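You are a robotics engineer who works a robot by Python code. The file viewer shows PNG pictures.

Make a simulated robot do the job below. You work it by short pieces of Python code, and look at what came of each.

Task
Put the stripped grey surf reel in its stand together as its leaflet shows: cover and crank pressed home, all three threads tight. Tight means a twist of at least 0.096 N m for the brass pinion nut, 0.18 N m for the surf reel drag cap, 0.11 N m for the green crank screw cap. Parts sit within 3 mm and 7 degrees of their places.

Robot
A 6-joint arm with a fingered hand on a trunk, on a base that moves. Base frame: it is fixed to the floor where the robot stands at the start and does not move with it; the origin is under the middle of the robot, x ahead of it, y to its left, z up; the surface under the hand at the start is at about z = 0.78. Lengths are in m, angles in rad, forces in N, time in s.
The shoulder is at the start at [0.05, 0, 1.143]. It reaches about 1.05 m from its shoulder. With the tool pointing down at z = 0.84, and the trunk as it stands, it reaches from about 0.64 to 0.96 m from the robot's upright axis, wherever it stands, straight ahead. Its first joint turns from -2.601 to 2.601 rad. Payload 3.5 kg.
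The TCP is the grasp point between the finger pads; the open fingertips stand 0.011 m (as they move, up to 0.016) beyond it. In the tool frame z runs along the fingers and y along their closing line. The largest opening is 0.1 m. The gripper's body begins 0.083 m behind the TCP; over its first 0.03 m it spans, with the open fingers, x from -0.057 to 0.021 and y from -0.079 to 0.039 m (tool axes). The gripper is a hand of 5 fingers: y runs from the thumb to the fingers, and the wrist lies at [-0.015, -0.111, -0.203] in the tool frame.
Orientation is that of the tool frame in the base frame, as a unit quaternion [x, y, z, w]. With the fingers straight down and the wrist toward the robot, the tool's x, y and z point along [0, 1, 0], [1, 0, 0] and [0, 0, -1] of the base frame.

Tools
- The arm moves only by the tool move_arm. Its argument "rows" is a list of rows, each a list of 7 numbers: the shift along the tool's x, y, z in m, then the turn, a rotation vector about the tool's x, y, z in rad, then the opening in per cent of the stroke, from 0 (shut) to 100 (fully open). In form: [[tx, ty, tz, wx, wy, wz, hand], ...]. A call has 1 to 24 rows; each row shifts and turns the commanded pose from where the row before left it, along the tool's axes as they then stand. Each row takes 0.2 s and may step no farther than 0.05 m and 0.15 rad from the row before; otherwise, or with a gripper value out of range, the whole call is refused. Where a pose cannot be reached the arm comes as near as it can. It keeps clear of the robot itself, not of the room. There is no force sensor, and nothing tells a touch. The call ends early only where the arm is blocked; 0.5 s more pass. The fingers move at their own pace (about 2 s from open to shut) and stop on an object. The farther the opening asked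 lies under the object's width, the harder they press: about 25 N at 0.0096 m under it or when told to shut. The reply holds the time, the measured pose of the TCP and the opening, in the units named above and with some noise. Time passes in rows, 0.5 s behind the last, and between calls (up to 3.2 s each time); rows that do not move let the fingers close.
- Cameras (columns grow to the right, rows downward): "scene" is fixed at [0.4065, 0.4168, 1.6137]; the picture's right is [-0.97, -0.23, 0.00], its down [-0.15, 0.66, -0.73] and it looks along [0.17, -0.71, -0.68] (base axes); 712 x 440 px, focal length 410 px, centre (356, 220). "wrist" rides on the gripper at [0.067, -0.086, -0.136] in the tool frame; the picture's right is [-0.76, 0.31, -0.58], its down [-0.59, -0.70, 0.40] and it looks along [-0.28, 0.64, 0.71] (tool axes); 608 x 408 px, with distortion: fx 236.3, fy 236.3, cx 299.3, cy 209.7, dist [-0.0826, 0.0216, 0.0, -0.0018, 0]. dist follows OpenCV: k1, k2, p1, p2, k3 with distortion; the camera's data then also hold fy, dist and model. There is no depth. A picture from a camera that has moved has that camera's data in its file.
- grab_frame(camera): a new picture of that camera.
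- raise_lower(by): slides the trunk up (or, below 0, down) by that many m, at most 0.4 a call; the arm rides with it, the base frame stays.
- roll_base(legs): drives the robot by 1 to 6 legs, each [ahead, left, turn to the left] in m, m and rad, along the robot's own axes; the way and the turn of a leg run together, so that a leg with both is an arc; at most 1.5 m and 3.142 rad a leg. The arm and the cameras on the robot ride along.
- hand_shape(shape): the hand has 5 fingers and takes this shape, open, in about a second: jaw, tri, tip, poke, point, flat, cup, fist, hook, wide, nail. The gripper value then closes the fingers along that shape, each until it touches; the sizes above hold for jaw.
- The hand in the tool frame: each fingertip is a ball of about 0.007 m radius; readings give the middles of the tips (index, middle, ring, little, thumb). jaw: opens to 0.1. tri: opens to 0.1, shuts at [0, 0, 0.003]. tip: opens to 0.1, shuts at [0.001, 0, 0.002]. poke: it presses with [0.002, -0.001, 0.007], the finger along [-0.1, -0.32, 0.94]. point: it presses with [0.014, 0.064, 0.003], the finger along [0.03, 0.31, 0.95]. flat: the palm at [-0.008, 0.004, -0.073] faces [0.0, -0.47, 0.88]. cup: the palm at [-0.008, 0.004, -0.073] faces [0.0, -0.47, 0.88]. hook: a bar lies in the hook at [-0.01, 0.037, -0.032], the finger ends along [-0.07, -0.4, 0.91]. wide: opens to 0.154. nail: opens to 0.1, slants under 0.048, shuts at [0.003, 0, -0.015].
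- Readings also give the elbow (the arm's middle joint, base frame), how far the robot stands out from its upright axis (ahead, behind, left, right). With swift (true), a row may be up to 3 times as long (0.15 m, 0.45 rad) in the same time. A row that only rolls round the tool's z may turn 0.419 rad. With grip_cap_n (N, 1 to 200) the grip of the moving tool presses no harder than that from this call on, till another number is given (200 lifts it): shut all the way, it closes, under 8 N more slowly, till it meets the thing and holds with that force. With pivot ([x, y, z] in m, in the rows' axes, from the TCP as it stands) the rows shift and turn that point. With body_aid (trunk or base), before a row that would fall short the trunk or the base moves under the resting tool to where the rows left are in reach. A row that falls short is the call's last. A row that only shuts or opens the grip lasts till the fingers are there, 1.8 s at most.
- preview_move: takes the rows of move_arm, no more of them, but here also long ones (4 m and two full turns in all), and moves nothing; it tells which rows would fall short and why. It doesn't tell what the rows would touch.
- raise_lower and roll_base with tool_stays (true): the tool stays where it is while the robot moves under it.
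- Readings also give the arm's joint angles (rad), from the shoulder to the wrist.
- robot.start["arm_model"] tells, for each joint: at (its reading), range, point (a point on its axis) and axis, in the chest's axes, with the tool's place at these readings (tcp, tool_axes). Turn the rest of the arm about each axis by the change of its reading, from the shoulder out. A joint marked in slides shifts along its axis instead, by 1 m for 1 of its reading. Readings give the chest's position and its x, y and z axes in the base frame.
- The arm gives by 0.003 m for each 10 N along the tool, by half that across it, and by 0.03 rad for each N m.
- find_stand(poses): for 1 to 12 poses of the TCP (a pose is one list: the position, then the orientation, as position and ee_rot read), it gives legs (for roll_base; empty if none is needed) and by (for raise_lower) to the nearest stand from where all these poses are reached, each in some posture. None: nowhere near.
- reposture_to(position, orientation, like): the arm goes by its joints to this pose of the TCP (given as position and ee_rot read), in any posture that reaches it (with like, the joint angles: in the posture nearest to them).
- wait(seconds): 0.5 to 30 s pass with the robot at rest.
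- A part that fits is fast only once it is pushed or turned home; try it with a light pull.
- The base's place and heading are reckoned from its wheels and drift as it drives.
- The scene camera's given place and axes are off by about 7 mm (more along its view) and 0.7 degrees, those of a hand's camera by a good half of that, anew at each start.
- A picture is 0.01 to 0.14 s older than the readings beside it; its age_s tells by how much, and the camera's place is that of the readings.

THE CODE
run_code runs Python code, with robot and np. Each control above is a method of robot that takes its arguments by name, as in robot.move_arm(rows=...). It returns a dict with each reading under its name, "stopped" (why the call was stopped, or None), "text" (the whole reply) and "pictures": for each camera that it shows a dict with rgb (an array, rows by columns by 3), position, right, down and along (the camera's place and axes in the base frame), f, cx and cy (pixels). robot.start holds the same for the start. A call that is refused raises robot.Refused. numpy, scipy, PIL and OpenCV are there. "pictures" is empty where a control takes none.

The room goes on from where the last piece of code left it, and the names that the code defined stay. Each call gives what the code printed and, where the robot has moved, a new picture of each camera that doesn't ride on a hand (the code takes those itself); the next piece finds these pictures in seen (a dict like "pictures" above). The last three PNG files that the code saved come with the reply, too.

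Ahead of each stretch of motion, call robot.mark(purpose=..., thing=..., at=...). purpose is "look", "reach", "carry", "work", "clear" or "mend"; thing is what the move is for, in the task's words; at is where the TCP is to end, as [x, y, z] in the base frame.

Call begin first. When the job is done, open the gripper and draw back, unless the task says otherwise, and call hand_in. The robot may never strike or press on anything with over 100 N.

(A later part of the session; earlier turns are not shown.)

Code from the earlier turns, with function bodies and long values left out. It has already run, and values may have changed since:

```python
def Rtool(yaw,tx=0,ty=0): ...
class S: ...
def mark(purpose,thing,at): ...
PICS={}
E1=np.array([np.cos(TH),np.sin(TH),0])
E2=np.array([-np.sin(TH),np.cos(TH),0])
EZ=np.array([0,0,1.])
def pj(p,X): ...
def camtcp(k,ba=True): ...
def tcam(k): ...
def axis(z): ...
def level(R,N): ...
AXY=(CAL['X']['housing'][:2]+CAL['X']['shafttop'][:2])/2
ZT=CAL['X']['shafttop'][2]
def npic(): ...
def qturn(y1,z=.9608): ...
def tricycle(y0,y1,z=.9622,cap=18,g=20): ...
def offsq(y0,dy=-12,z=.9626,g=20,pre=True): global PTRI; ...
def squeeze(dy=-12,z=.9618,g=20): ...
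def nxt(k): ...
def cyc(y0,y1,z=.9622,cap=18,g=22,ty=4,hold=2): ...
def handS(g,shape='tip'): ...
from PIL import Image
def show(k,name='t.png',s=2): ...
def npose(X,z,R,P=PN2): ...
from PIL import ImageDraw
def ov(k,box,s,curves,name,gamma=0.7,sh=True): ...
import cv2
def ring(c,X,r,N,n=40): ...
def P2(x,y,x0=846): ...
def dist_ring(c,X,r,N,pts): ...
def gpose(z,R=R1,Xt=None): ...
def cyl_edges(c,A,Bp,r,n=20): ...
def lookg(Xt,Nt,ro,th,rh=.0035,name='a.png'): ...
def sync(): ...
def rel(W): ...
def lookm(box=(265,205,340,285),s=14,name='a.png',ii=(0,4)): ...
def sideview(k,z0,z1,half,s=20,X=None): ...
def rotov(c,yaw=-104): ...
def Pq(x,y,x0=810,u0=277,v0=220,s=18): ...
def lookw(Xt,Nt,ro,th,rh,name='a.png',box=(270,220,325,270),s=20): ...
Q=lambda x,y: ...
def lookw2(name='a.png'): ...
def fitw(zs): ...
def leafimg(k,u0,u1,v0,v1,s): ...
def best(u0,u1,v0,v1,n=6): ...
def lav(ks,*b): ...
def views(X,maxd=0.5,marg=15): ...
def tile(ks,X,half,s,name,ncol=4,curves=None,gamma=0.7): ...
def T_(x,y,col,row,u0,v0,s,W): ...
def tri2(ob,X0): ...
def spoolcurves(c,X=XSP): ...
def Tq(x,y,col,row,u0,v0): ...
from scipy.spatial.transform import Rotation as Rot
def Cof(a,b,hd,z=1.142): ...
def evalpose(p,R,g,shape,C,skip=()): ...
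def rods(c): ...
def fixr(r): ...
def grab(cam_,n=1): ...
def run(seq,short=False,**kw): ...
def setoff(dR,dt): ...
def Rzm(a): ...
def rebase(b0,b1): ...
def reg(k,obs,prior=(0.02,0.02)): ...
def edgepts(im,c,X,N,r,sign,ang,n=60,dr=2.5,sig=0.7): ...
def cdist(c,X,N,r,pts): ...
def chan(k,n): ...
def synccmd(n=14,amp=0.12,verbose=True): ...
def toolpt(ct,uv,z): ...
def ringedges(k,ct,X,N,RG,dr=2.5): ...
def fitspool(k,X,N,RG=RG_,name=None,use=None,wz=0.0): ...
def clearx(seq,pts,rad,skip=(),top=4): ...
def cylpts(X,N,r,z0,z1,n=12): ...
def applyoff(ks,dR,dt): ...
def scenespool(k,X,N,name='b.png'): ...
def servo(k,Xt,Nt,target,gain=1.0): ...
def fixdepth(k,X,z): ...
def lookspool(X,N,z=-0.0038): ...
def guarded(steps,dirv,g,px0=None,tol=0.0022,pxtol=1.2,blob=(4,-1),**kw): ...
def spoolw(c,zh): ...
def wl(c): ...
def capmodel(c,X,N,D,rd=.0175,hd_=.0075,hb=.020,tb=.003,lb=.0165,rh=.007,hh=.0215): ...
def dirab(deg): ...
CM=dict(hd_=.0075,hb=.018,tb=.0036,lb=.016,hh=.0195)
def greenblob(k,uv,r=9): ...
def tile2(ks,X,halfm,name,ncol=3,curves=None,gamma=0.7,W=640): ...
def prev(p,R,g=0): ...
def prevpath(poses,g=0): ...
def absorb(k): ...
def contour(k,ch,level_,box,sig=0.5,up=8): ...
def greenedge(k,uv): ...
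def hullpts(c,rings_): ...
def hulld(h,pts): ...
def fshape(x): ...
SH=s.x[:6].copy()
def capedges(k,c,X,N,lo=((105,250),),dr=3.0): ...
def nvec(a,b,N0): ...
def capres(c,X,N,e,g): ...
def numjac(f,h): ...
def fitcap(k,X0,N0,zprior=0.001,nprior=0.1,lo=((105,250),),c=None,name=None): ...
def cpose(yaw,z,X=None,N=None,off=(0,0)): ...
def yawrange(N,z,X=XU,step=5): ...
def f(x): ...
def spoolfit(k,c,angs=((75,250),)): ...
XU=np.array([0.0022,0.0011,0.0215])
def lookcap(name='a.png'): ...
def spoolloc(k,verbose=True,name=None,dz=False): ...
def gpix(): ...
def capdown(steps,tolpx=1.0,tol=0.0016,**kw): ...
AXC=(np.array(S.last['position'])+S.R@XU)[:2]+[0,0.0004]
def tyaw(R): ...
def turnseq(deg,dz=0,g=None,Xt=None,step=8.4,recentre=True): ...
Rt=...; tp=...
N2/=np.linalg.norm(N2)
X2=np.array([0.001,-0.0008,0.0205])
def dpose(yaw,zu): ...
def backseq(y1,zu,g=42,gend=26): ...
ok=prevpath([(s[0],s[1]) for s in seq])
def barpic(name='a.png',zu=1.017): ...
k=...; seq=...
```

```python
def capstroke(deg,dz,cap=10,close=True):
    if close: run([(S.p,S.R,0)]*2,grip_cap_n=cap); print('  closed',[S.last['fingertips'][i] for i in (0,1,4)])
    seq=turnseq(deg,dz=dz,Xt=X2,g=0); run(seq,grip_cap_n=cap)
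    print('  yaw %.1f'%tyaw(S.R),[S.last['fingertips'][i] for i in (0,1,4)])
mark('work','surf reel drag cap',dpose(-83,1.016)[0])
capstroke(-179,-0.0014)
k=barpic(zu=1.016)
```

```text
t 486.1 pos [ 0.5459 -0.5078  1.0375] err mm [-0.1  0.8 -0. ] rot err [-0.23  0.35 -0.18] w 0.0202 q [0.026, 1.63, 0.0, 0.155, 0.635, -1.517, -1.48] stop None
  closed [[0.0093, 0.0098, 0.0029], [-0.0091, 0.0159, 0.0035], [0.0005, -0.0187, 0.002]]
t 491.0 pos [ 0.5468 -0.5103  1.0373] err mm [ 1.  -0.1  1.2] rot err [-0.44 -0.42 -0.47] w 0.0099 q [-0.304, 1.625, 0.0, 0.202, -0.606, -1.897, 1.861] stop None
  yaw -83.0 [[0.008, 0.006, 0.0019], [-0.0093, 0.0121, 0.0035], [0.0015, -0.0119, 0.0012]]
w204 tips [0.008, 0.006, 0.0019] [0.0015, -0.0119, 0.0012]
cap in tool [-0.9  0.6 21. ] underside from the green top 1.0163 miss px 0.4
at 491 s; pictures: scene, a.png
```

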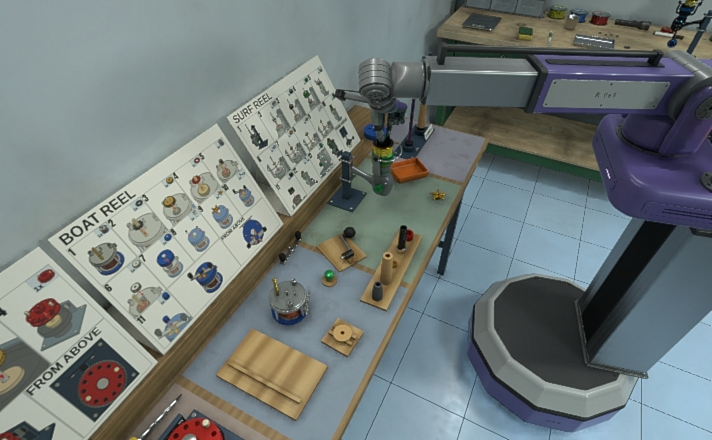

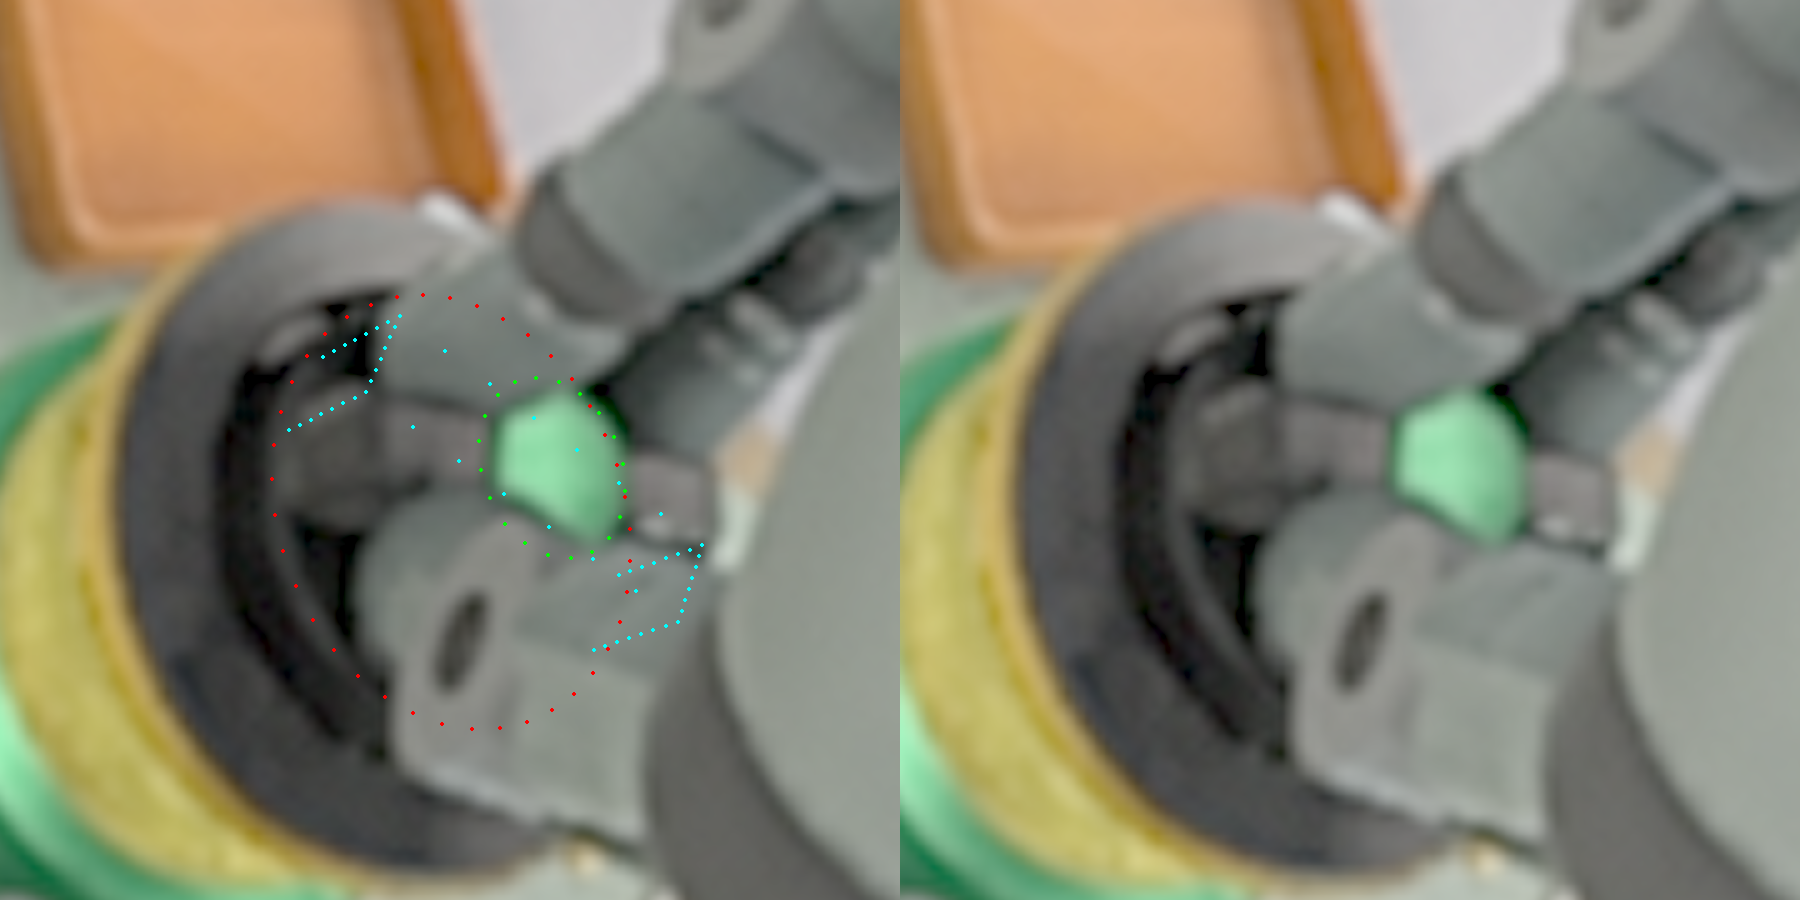

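```python
def bartop(k,zu,s=16,half=26,gamma=.5,lines=()):
    tp,Rt=spoolloc(k,verbose=False); ct=tcam(k); n=2*half*s
    g=(np.arange(n)+.5)/s-half; A,Bv=np.meshgrid(g,-g)   # right = +a, up = +b
    W=axis(zu+.018)+(A[...,None]*E1+Bv[...,None]*E2)*1e-3
    uv=pj(ct,(W.reshape(-1,3)-tp)@Rt).reshape(n,n,2).astype(np.float32)
    im=np.clip(PICS[k]['rgb'],0,255).astype(np.float32); im=np.clip(im+1.0*(im-cv2.GaussianBlur(im,(0,0),1.2)),0,255)
    o=cv2.remap(im,uv[...,0],uv[...,1],cv2.INTER_CUBIC); o=(np.clip(o/255,0,1)**gamma*255).astype(np.uint8)
    I=Image.fromarray(o); d=ImageDraw.Draw(I)
    for a in range(0,360,10):
        c_,s_=np.cos(np.radians(a)),np.sin(np.radians(a)); x,y=n/2+c_*22*s,n/2-s_*22*s
        d.ellipse([x-2,y-2,x+2,y+2],fill='yellow'); d.text((n/2+c_*24*s-8,n/2-s_*24*s-5),str(a),fill='yellow')
    for a in lines:
        c_,s_=np.cos(np.radians(a)),np.sin(np.radians(a))
        for w in (-3.6,3.6):
            for t in np.linspace(-16,16,17):
                x,y=n/2+(t*c_-w*s_)*s,n/2-(t*s_+w*c_)*s; d.ellipse([x-1.5,y-1.5,x+1.5,y+1.5],fill='red')
    d.text((5,5),'%s yaw %.1f'%(k,tyaw(Rt)),fill='white')
    return I
print(E1,E2)
I=Image.new('RGB',(1664,832)); I.paste(bartop('w203',1.0168,lines=[4]),(0,0)); I.paste(bartop('w204',1.016,lines=[30]),(832,0)); I.save('a.png')
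```

```text
[ 0.9703 -0.2419  0.    ] [0.2419 0.9703 0.    ]
at 491 s; pictures: a.png
```

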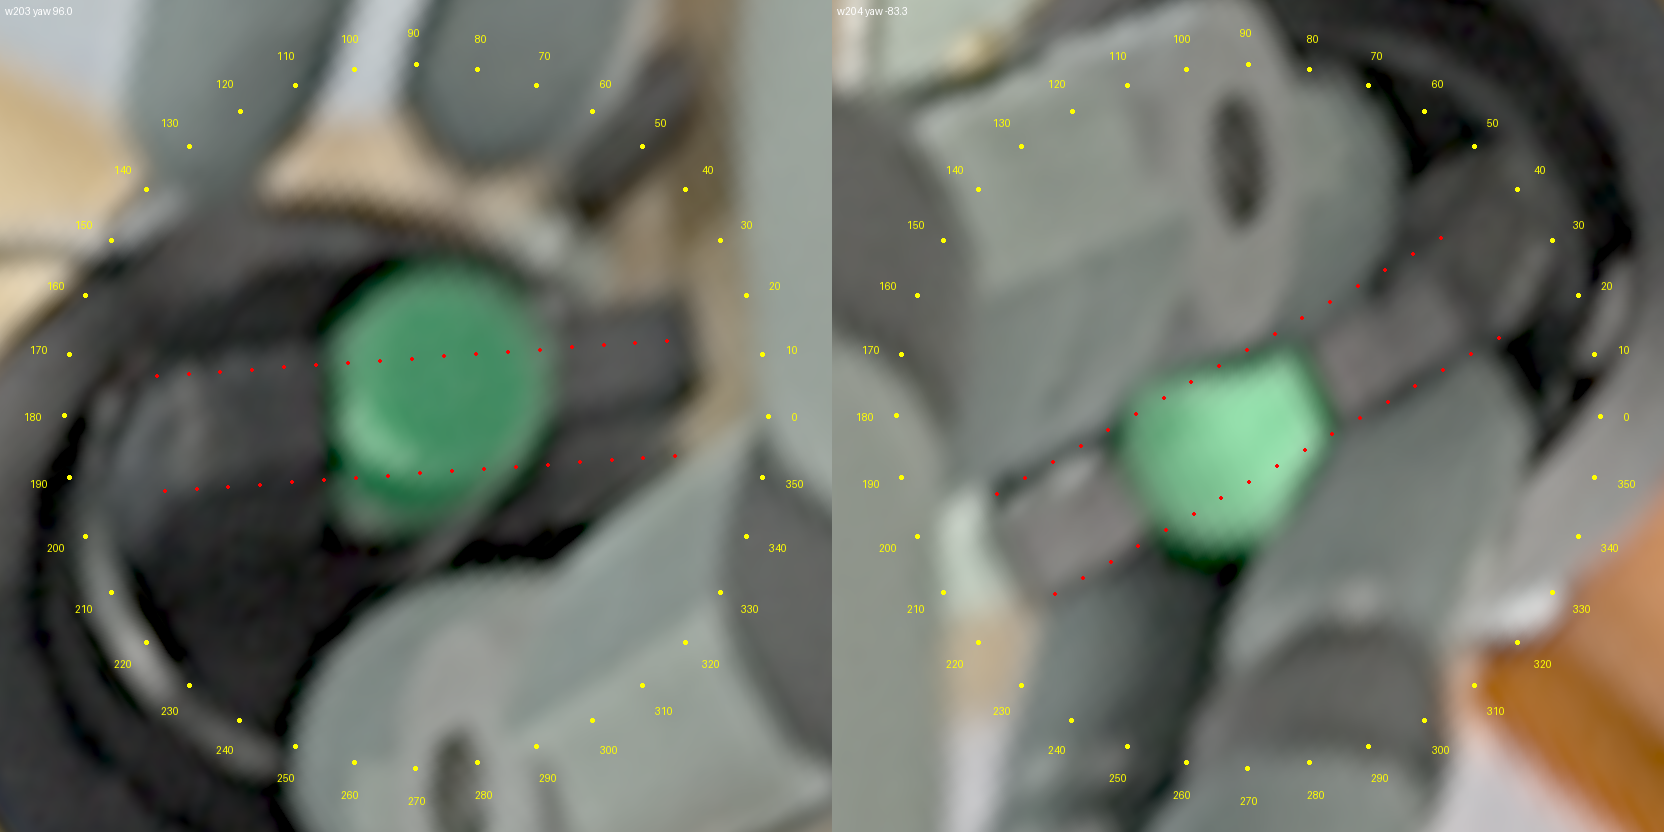

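```python
seq=turnseq(-12,dz=0.0003,Xt=X2,g=0,step=6)
ok=prevpath([(s[0],s[1]) for s in seq]); print(ok)
if ok[0]:
    run([(S.p,S.R,0)]+seq,grip_cap_n=16); print([S.last['fingertips'][i] for i in (0,1,4)])
    k=barpic('b.png',zu=1.016)
    I=Image.new('RGB',(1664,832)); I.paste(bartop('w204',1.016,lines=[31]),(0,0)); I.paste(bartop(k,1.016,lines=[19]),(832,0)); I.save('a.png')
```

```text
(True, 'every row is in reach')
t 492.2 pos [ 0.5463 -0.5106  1.0374] err mm [ 0.6 -0.4  1. ] rot err [-0.05 -0.18 -0.36] w 0.0064 q [-0.288, 1.623, 0.0, 0.223, -0.546, -2.0, 2.035] stop None
[[0.0094, 0.0043, 0.0007], [-0.0093, 0.0116, 0.0032], [0.0008, -0.0117, 0.0026]]
w205 tips [0.0094, 0.0043, 0.0007] [0.0008, -0.0117, 0.0026]
cap in tool [ 0.1  0.8 21.1] underside from the green top 1.0170 miss px 1.1
at 492 s; pictures: scene, b.png, a.png
```

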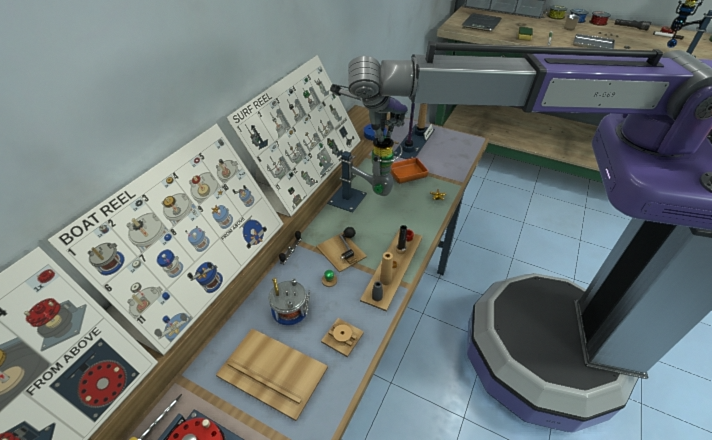

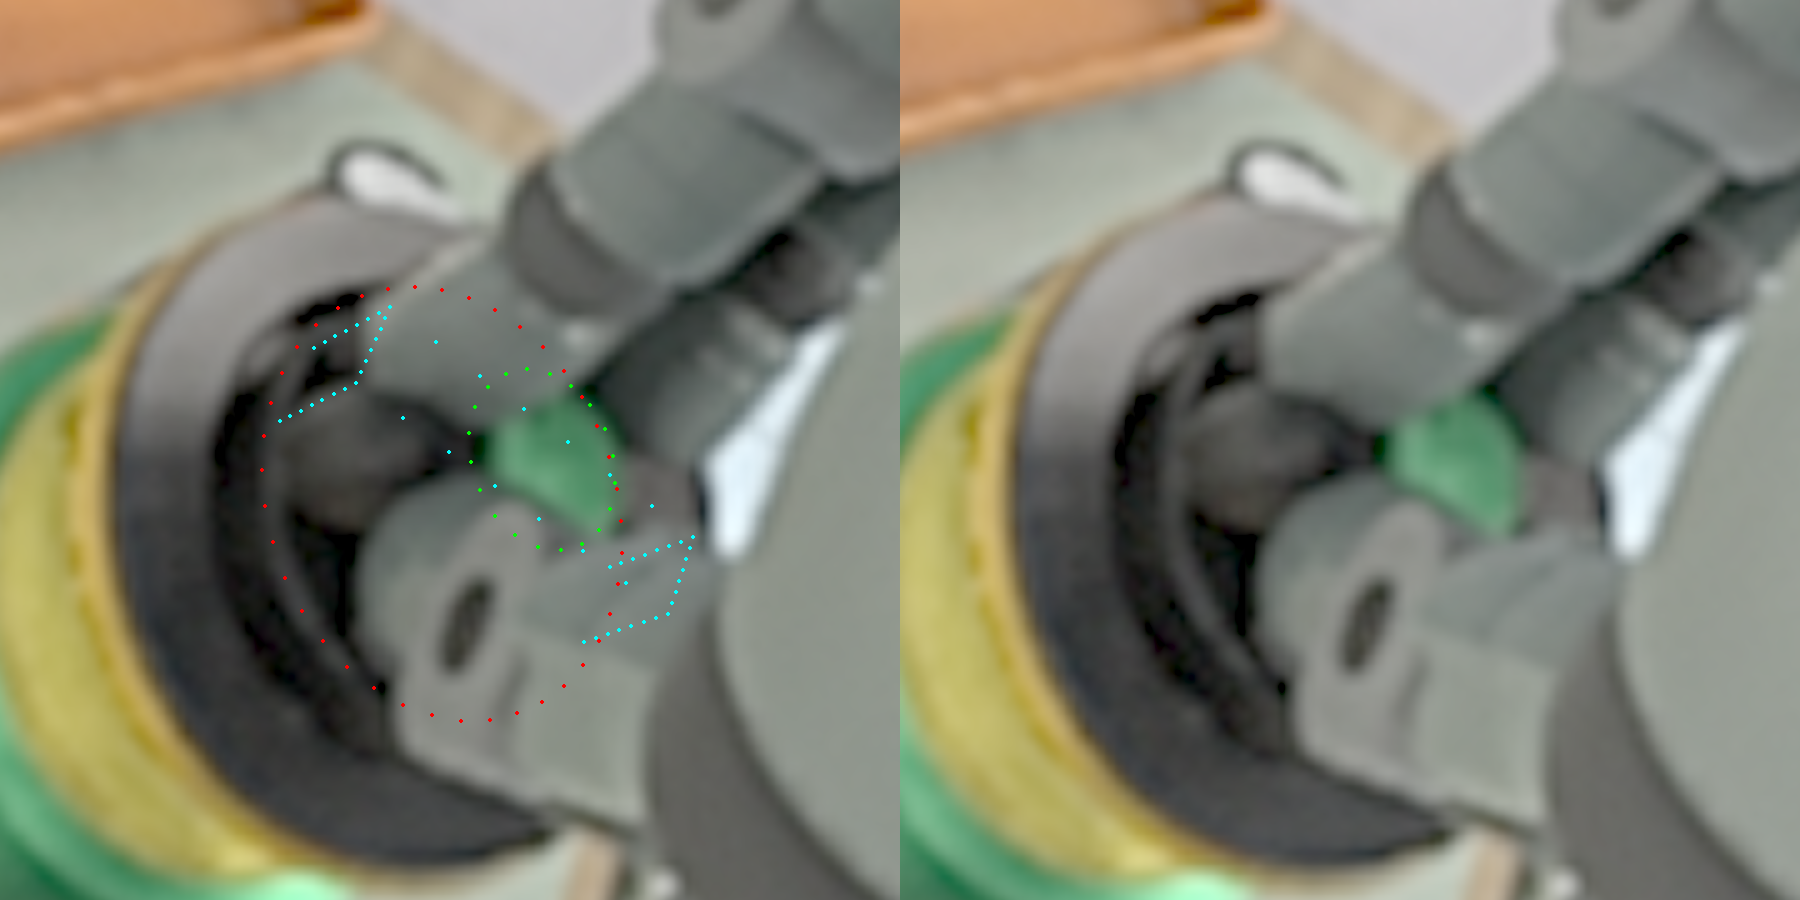

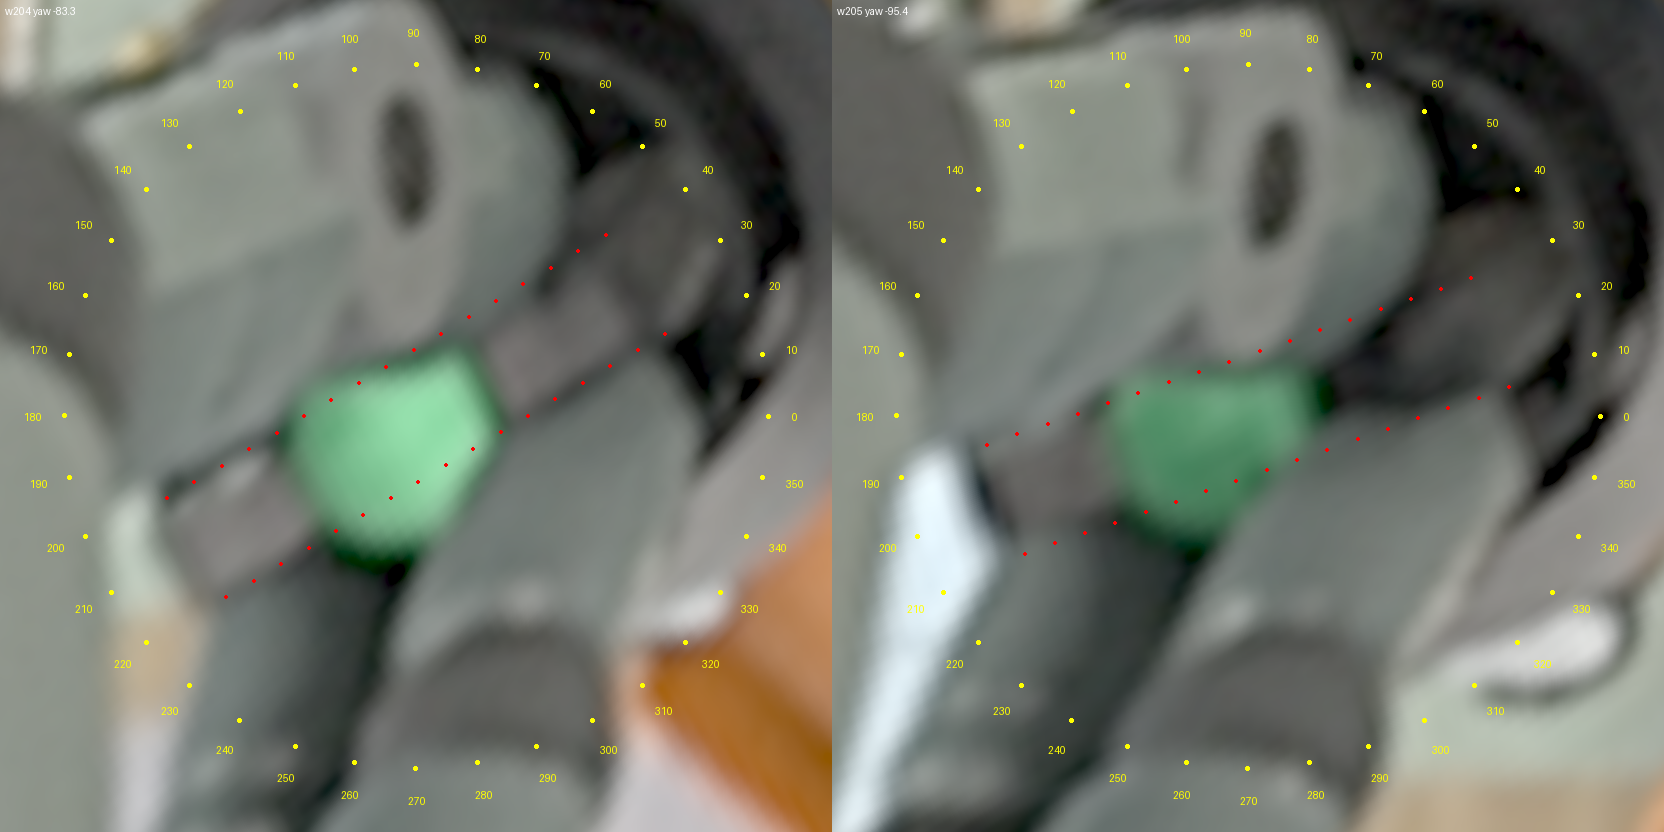

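```python
N2=np.array([-0.07,0,-1.]);N2/=np.linalg.norm(N2); X2=np.array([0.0012,-0.0003,0.0200])
seq=backseq(109,1.0160,gend=20)
ok=prevpath([(s[0],s[1]) for s in seq][::2]+[seq[-1][:2]]); print(len(seq),ok)
if ok[0]:
    run([(S.p,S.R,42)])
    seq=backseq(109,1.0160,gend=20)
    if len(seq)>24: 
        # keep it in one call
        y0=tyaw(S.R); print(y0)
    run(seq)
    k=barpic('b.png',zu=1.016)
    bartop(k,1.016,lines=[19]).save('a.png')
```

```text
25 (True, 'every row is in reach')
t 494.0 pos [ 0.5447 -0.5096  1.0372] err mm [-1.   0.6  0.8] rot err [ 0.08 -0.09 -0.14] w 0.0422 q [-0.288, 1.623, 0.0, 0.223, -0.543, -2.0, 2.03] stop None
-95.00000000000001
t 499.3 pos [ 0.5464 -0.5088  1.0353] err mm [ 0.7  0.3 -0.7] rot err [-0.23  0.11 -0.08] w 0.0332 q [0.028, 1.627, 0.0, 0.161, 0.641, -1.55, -1.564] stop None
t 500.1 pos [ 0.5461 -0.5085  1.0349] err mm [ 0.4  0.6 -1.1] rot err [ 0.05  0.1  -0.09] w 0.0242 q [0.028, 1.623, 0.0, 0.176, 0.653, -1.635, -1.679] stop None
w206 tips [0.0082, 0.017, 0.0042] [0.0006, -0.0183, 0.0024]
cap in tool [ 1.7 -0.3 19.6] underside from the green top 1.0163 miss px 0.8
at 500 s; pictures: scene, b.png, a.png
```

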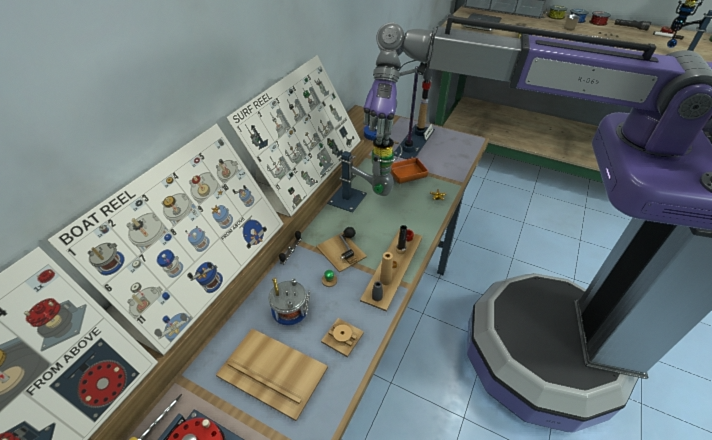

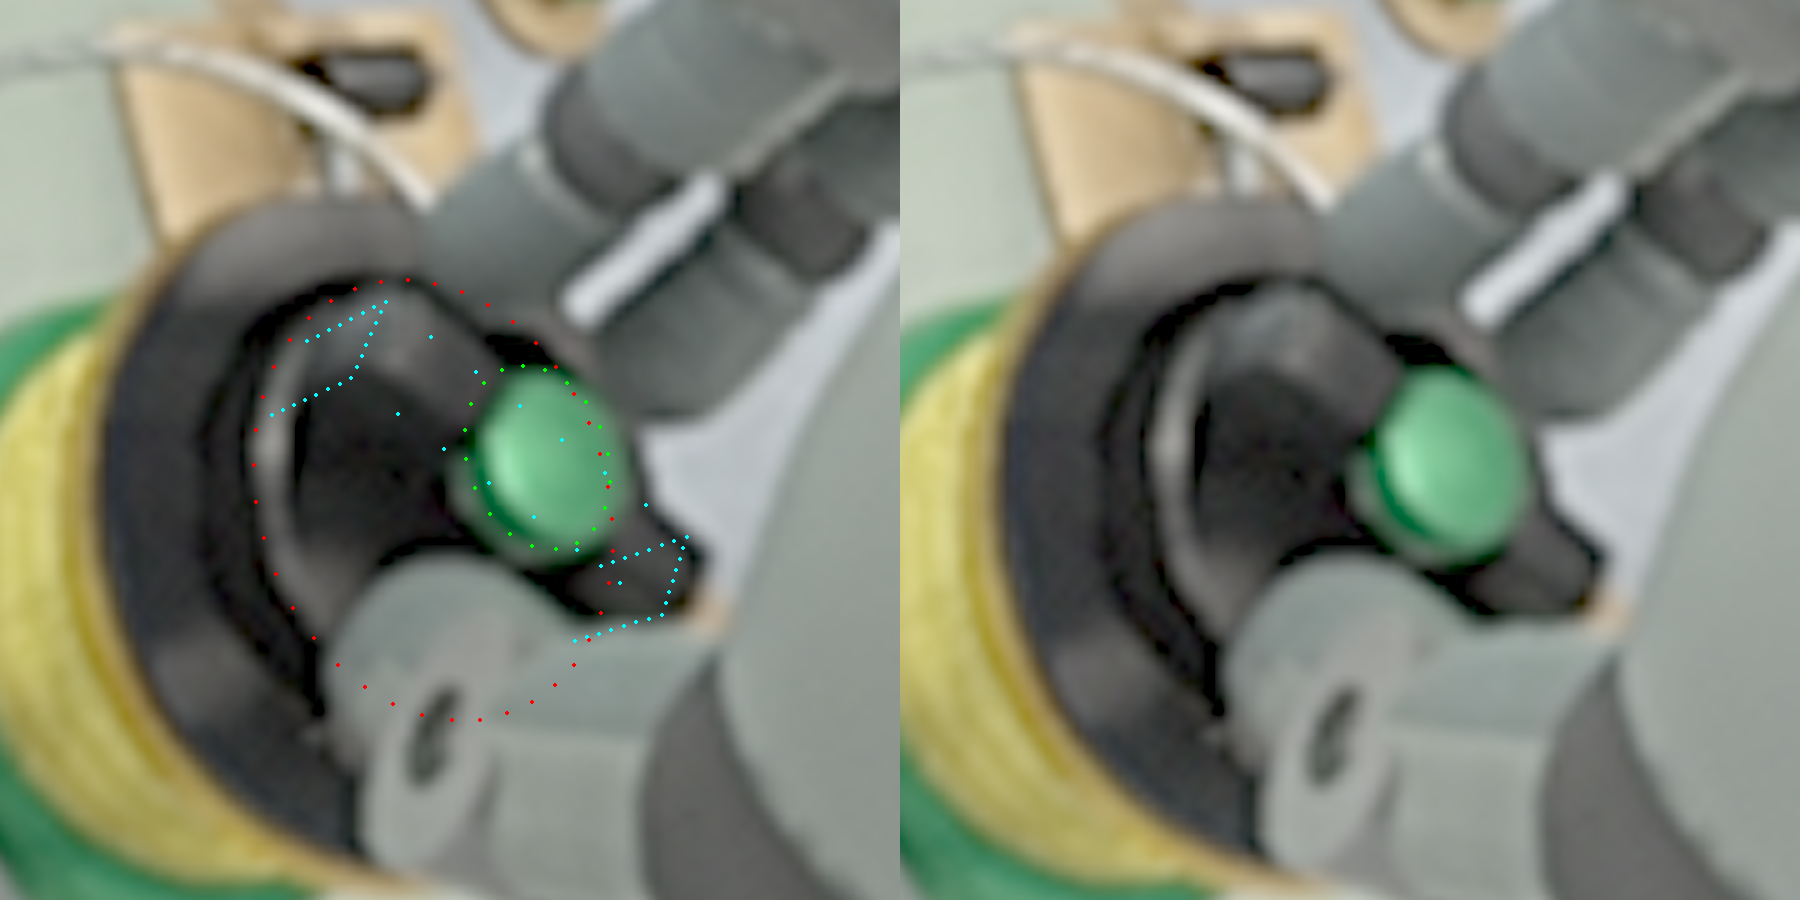

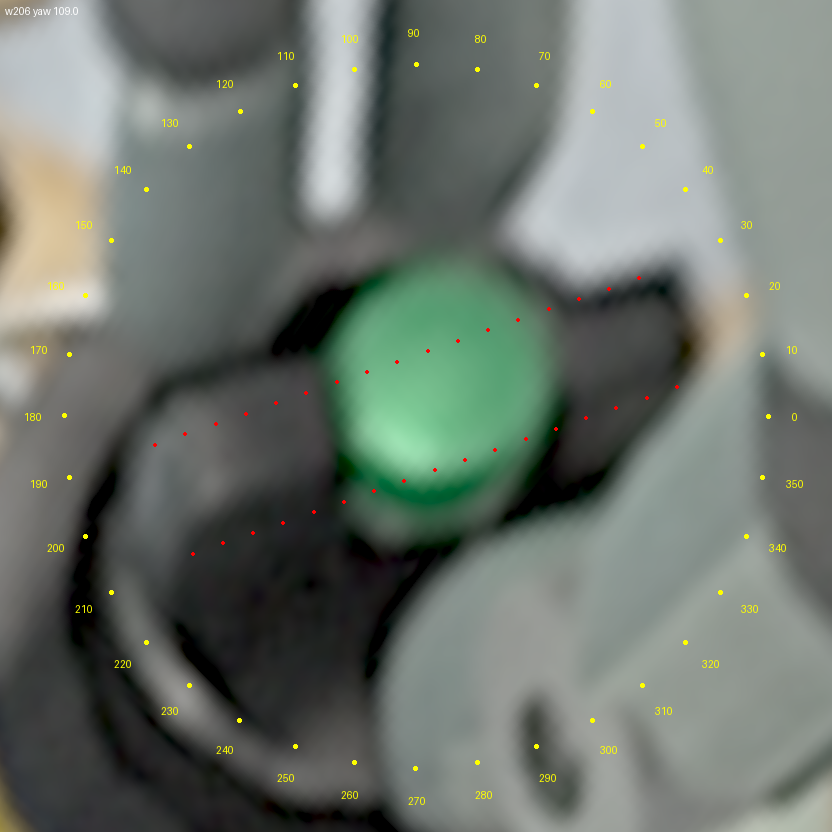

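```python
mark('work','surf reel drag cap',dpose(-88,1.0155)[0])
run([(S.p,S.R,0)]*2,grip_cap_n=10); print('  closed',[S.last['fingertips'][i] for i in (0,1,4)])
seq=turnseq(-98,dz=-0.0002,Xt=X2,g=0); run(seq); print('  yaw %.1f'%tyaw(S.R),[S.last['fingertips'][i] for i in (0,1,4)])
k1=npic()
ft=S.last['fingertips']
if ft[1][1]-ft[0][1]<0.007:
    seq=turnseq(-100,dz=-0.0003,Xt=X2,g=0); run(seq); print('  yaw %.1f'%tyaw(S.R),[S.last['fingertips'][i] for i in (0,1,4)])
k=barpic('b.png',zu=1.016)
I=Image.new('RGB',(1664,832)); I.paste(bartop(k1,1.017,lines=[tyaw(camtcp(k1,False)[1])+90]),(0,0)); I.paste(bartop(k,1.017,lines=[tyaw(S.R)+90]),(832,0)); I.save('a.png')
```

```text
t 501.0 pos [ 0.5465 -0.5087  1.0351] err mm [ 0.8  0.4 -0.9] rot err [-0.07  0.22 -0.09] w 0.021 q [0.026, 1.625, 0.0, 0.176, 0.653, -1.635, -1.676] stop None
  closed [[0.0077, 0.0132, 0.0039], [-0.0076, 0.016, 0.0029], [0.0003, -0.0164, 0.0023]]
t 503.9 pos [ 0.545  -0.5096  1.0359] err mm [-1.2 -0.4  0.1] rot err [ 0.02 -0.19 -0.1 ] w 0.0198 q [-0.178, 1.635, 0.0, 0.061, -0.22, -1.016, 0.255] stop None
  yaw 11.0 [[0.0082, 0.0142, 0.0026], [-0.0088, 0.0135, 0.0029], [-0.0011, -0.0155, 0.0029]]
w207 tips [0.0082, 0.0142, 0.0026] [-0.0011, -0.0155, 0.0029]
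t 506.6 pos [ 0.5454 -0.5075  1.0369] err mm [-0.6  2.2  1.4] rot err [-0.24 -0.06 -0.11] w 0.0194 q [-0.295, 1.621, 0.0, 0.218, -0.571, -1.965, 1.93] stop None
  yaw -89.0 [[0.0082, 0.0142, 0.0026], [-0.0088, 0.0135, 0.0029], [-0.0012, -0.0153, 0.0016]]
w208 tips [0.0082, 0.0142, 0.0026] [-0.0012, -0.0153, 0.0016]
cap in tool [ 1.3  3.  20.3] underside from the green top 1.0148 miss px 1.9
at 507 s; pictures: scene, b.png, a.png
```

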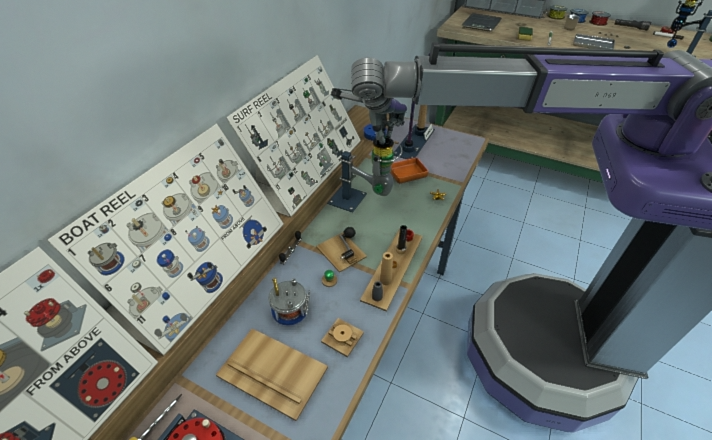

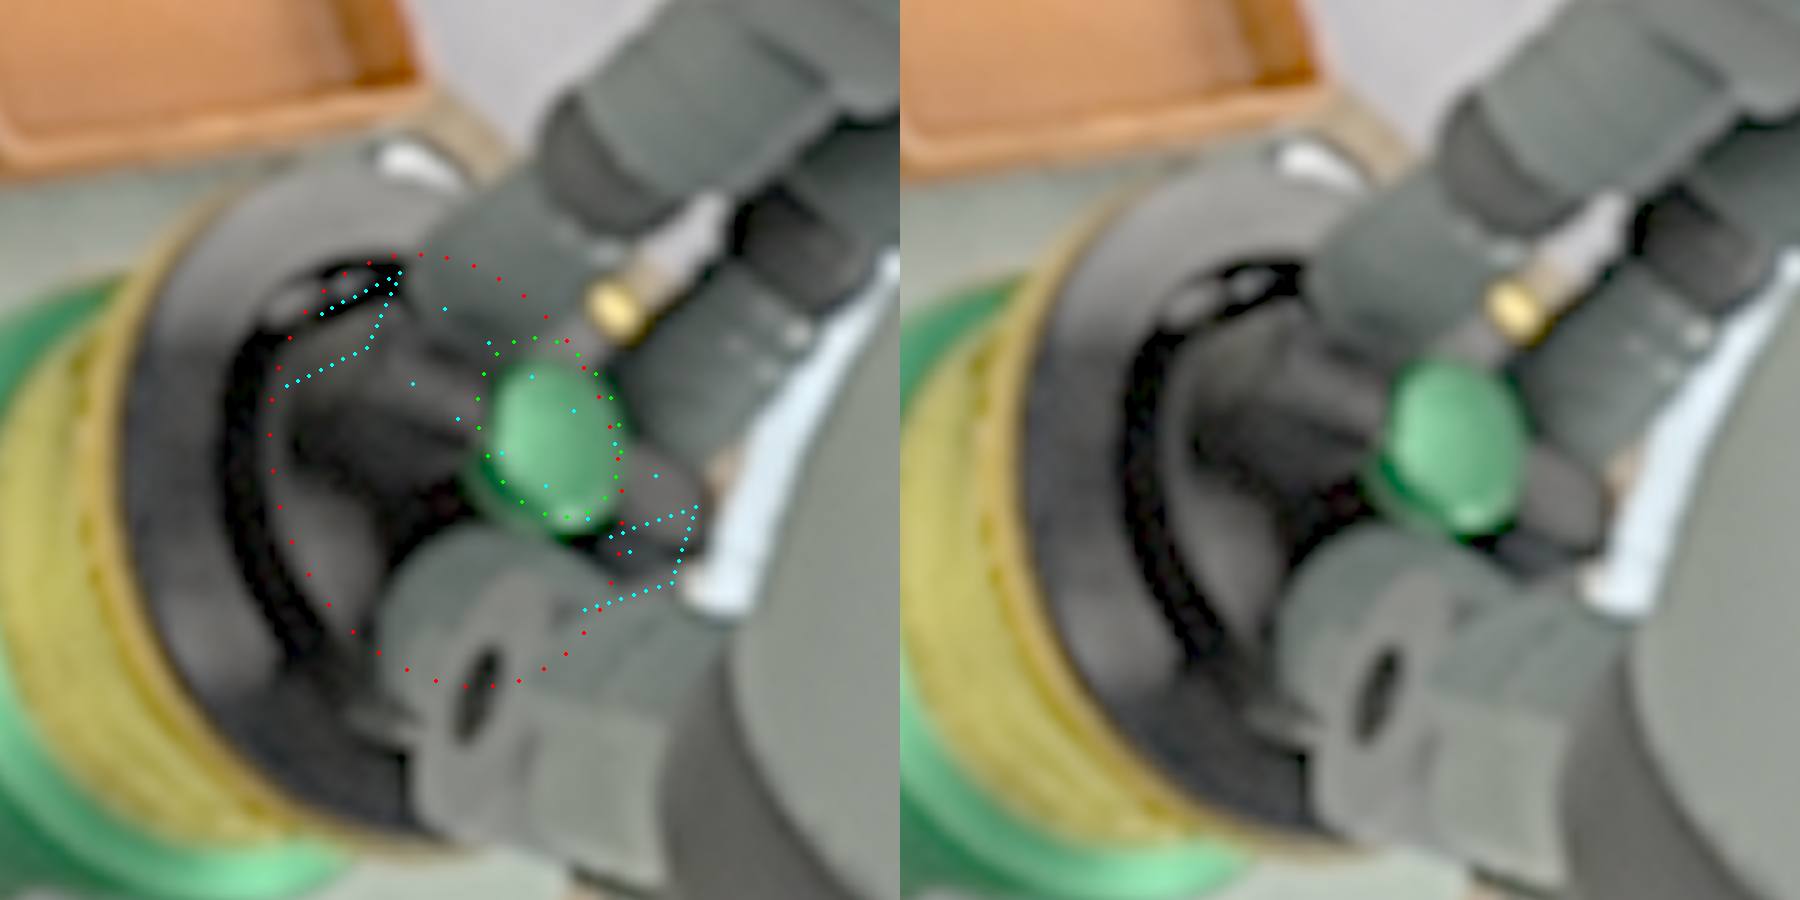

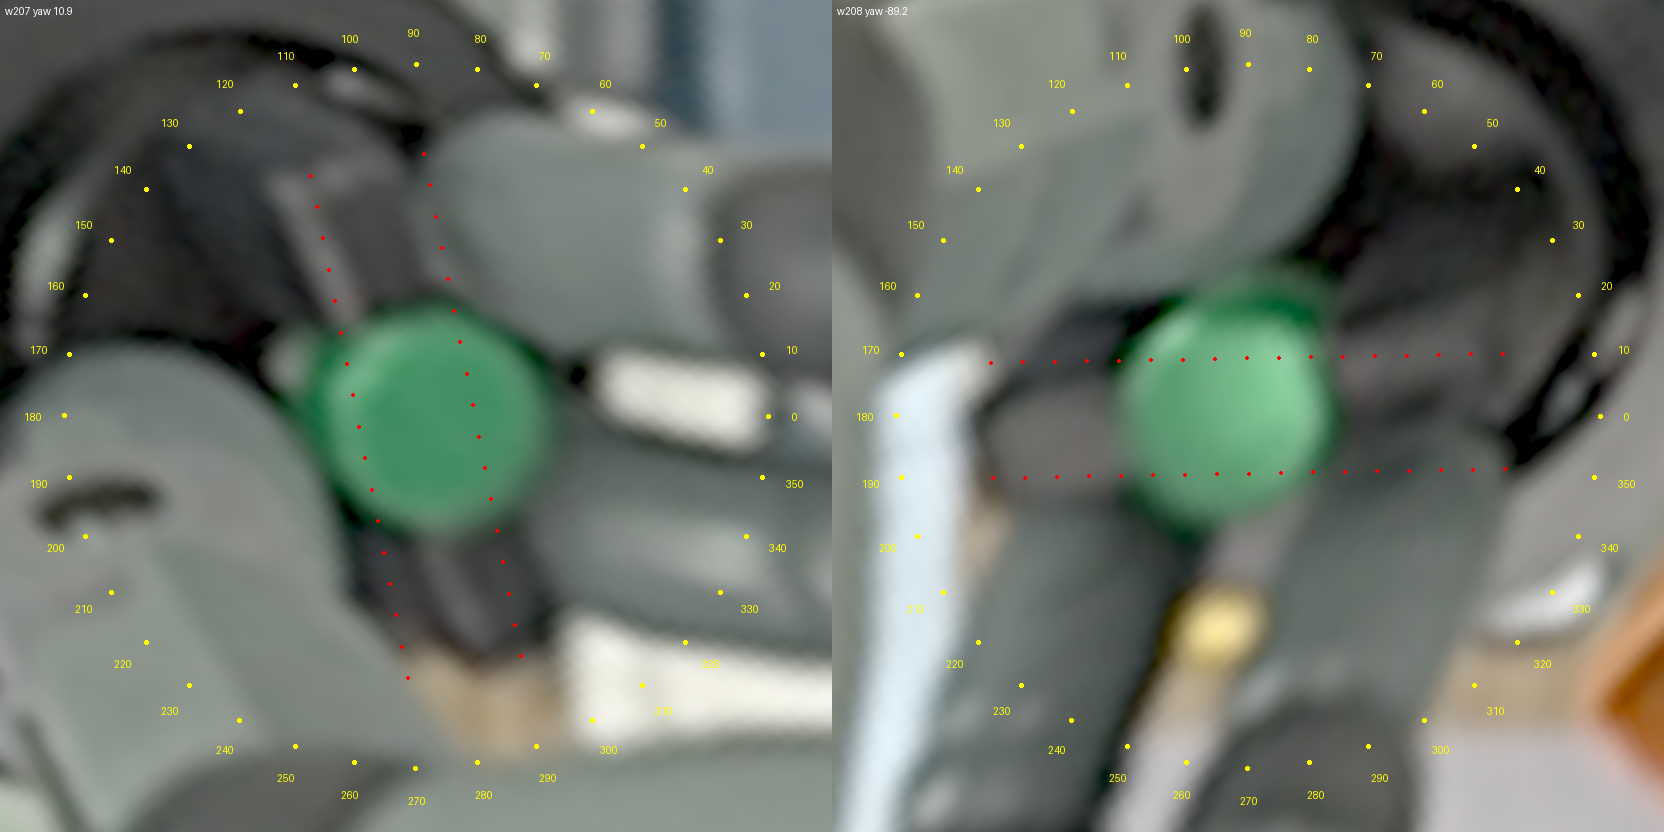

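```python
X2=np.array([0.0013,-0.0003,0.0215])
run([(S.p+[0,0,0.0015],S.R,S.g)]+[(S.p+[0,0,0.0015],S.R,42)])
seq=backseq(98,1.0155,gend=20); print(len(seq))
run(seq)
k=barpic('b.png',zu=1.0155)
bartop(k,1.017,lines=[8]).save('a.png')
```

```text
t 507.9 pos [ 0.547  -0.5087  1.037 ] err mm [ 1.  1. -0.] rot err [-0.1   0.16 -0.12] w 0.041 q [-0.295, 1.623, 0.0, 0.218, -0.571, -1.967, 1.929] stop None
23
t 513.0 pos [ 0.5467 -0.509   1.0374] err mm [1.  0.1 0.4] rot err [-0.26 -0.23  0.  ] w 0.025 q [0.026, 1.63, 0.0, 0.154, 0.639, -1.518, -1.525] stop None
w209 tips [0.0079, 0.0183, 0.0034] [-0.0002, -0.0203, 0.0024]
cap in tool [ 1.7 -0.3 22.3] underside from the green top 1.0157 miss px 0.9
at 513 s; pictures: scene, b.png, a.png
```

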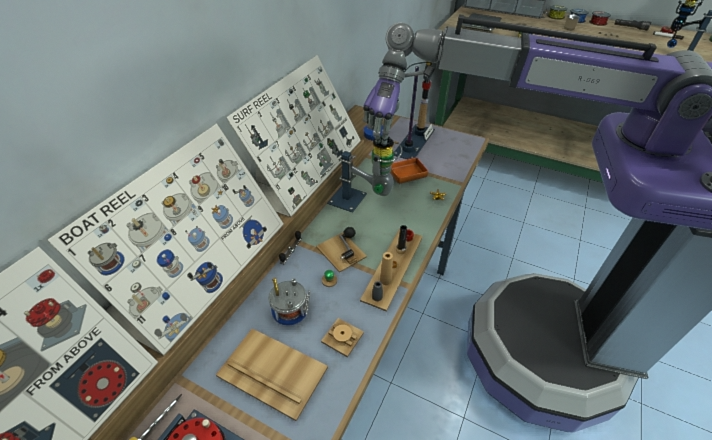

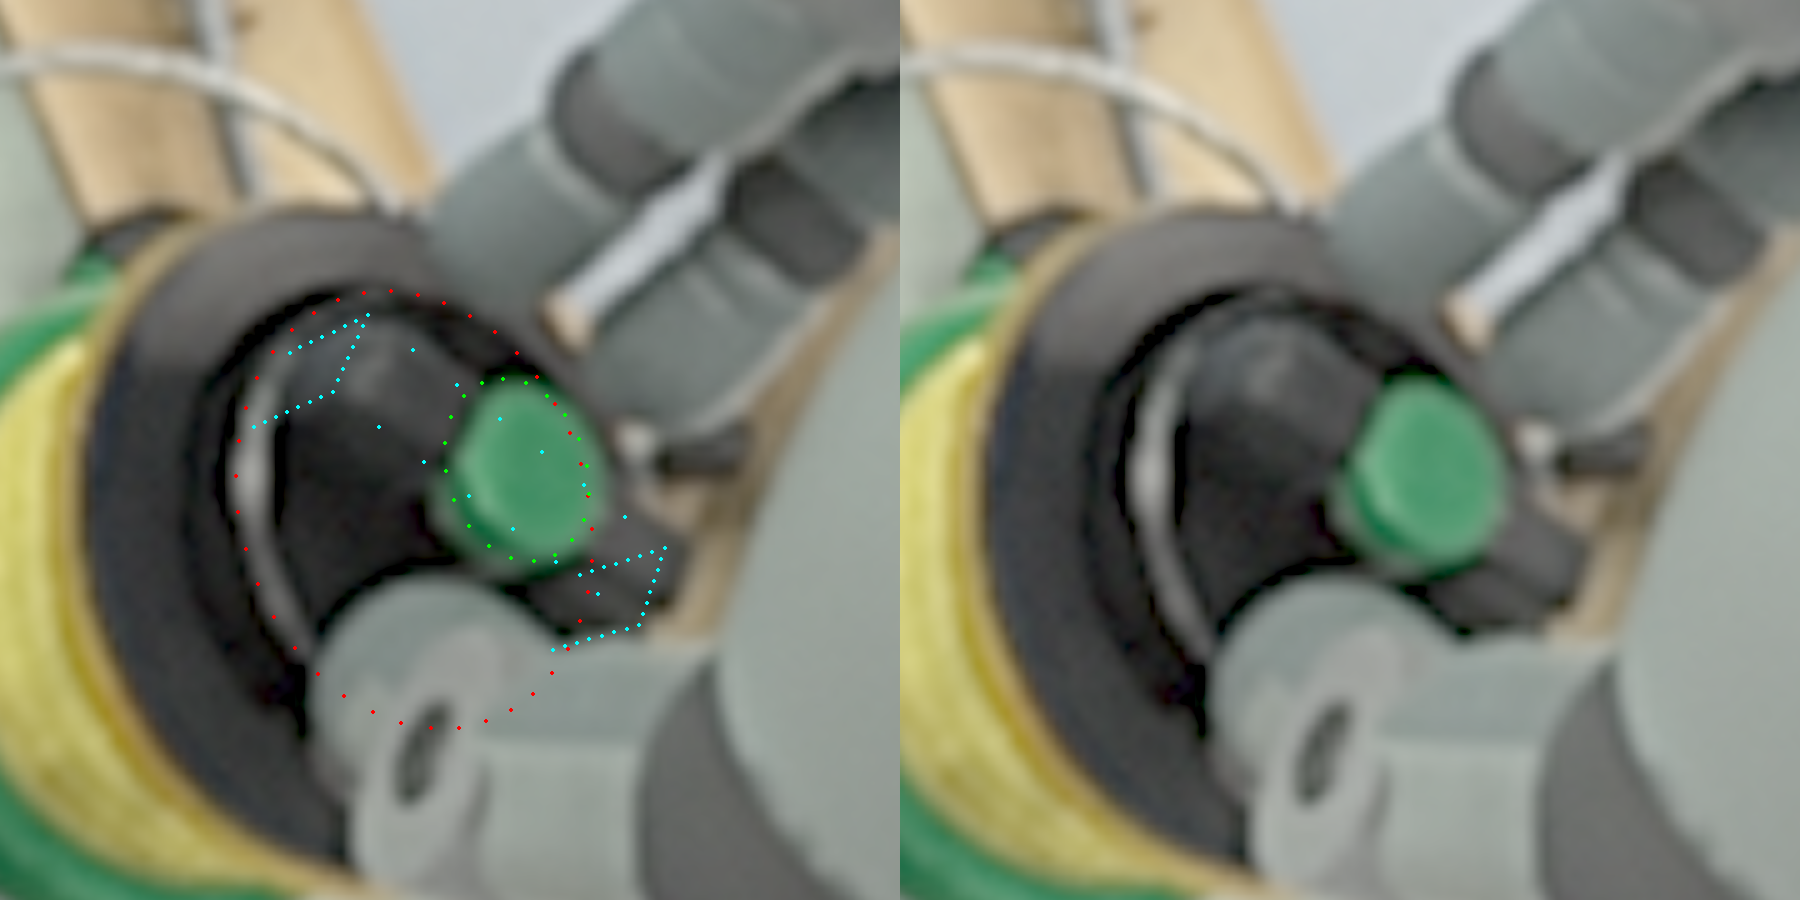

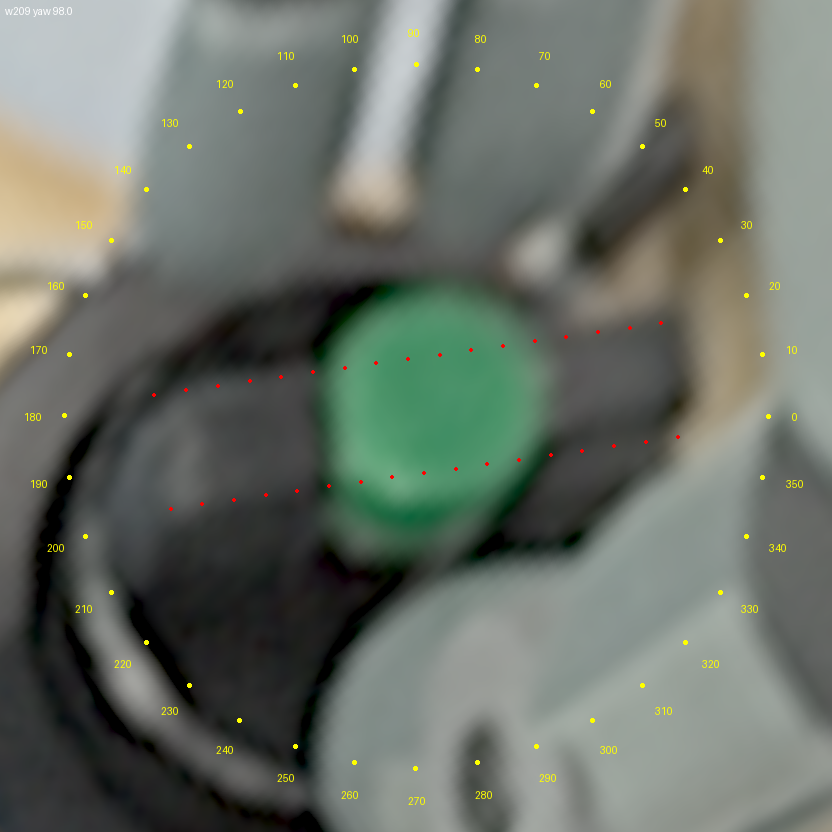

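```python
def capcycle(total,cap=10):
    mark('work','surf reel drag cap',dpose(tyaw(S.R)+total,1.015)[0])
    run([(S.p,S.R,0)]*2,grip_cap_n=cap); f0=S.last['fingertips']; print('  closed',[f0[i] for i in (0,1,4)])
    run(turnseq(total/2,dz=-0.0012,Xt=X2,g=0)); ft=S.last['fingertips']; print('  yaw %.1f'%tyaw(S.R),[ft[i] for i in (0,1,4)])
    k1=npic()
    if ft[1][1]-ft[0][1]<0.006 and S.last['grip_width']<0.022:
        run(turnseq(total/2,dz=-0.0002,Xt=X2,g=0)); print('  yaw %.1f'%tyaw(S.R),[S.last['fingertips'][i] for i in (0,1,4)])
    k=barpic('b.png',zu=1.015)
    I=Image.new('RGB',(1664,832)); I.paste(bartop(k1,1.016,lines=[tyaw(camtcp(k1,False)[1])+90]),(0,0)); I.paste(bartop(k,1.016,lines=[tyaw(S.R)+90]),(832,0)); I.save('a.png')
capcycle(-187)
```

```text
t 516.0 pos [ 0.5471 -0.5094  1.0374] err mm [ 1.4 -0.3  0.4] rot err [-0.25 -0.11 -0.11] w 0.0106 q [0.026, 1.63, 0.0, 0.154, 0.637, -1.517, -1.524] stop None
  closed [[0.0091, 0.0093, 0.0035], [-0.0088, 0.011, 0.0041], [-0.0003, -0.0154, 0.0028]]
t 518.8 pos [ 0.5464 -0.509   1.0378] err mm [0.2 0.2 2. ] rot err [ 0.17 -0.11 -0.17] w 0.0106 q [-0.201, 1.637, 0.0, 0.065, -0.304, -1.056, 0.407] stop None
  yaw 4.5 [[0.0083, 0.0097, 0.0028], [-0.0095, 0.0098, 0.0026], [0.0003, -0.0107, 0.0022]]
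w210 tips [0.0083, 0.0097, 0.0028] [0.0003, -0.0107, 0.0022]
t 521.7 pos [ 0.5464 -0.5072  1.0357] err mm [0.4 2.5 0.1] rot err [-0.14 -0.18 -0.23] w 0.0106 q [-0.295, 1.623, 0.0, 0.216, -0.571, -1.963, 1.932] stop None
  yaw -89.0 [[0.008, 0.0095, 0.0016], [-0.0095, 0.0098, 0.0026], [0.0003, -0.0107, 0.0022]]
w211 tips [0.008, 0.0095, 0.0016] [0.0003, -0.0107, 0.0022]
cap in tool [ 0.9  1.7 21.5] underside from the green top 1.0148 miss px 0.3
at 522 s; pictures: scene, b.png, a.png
```

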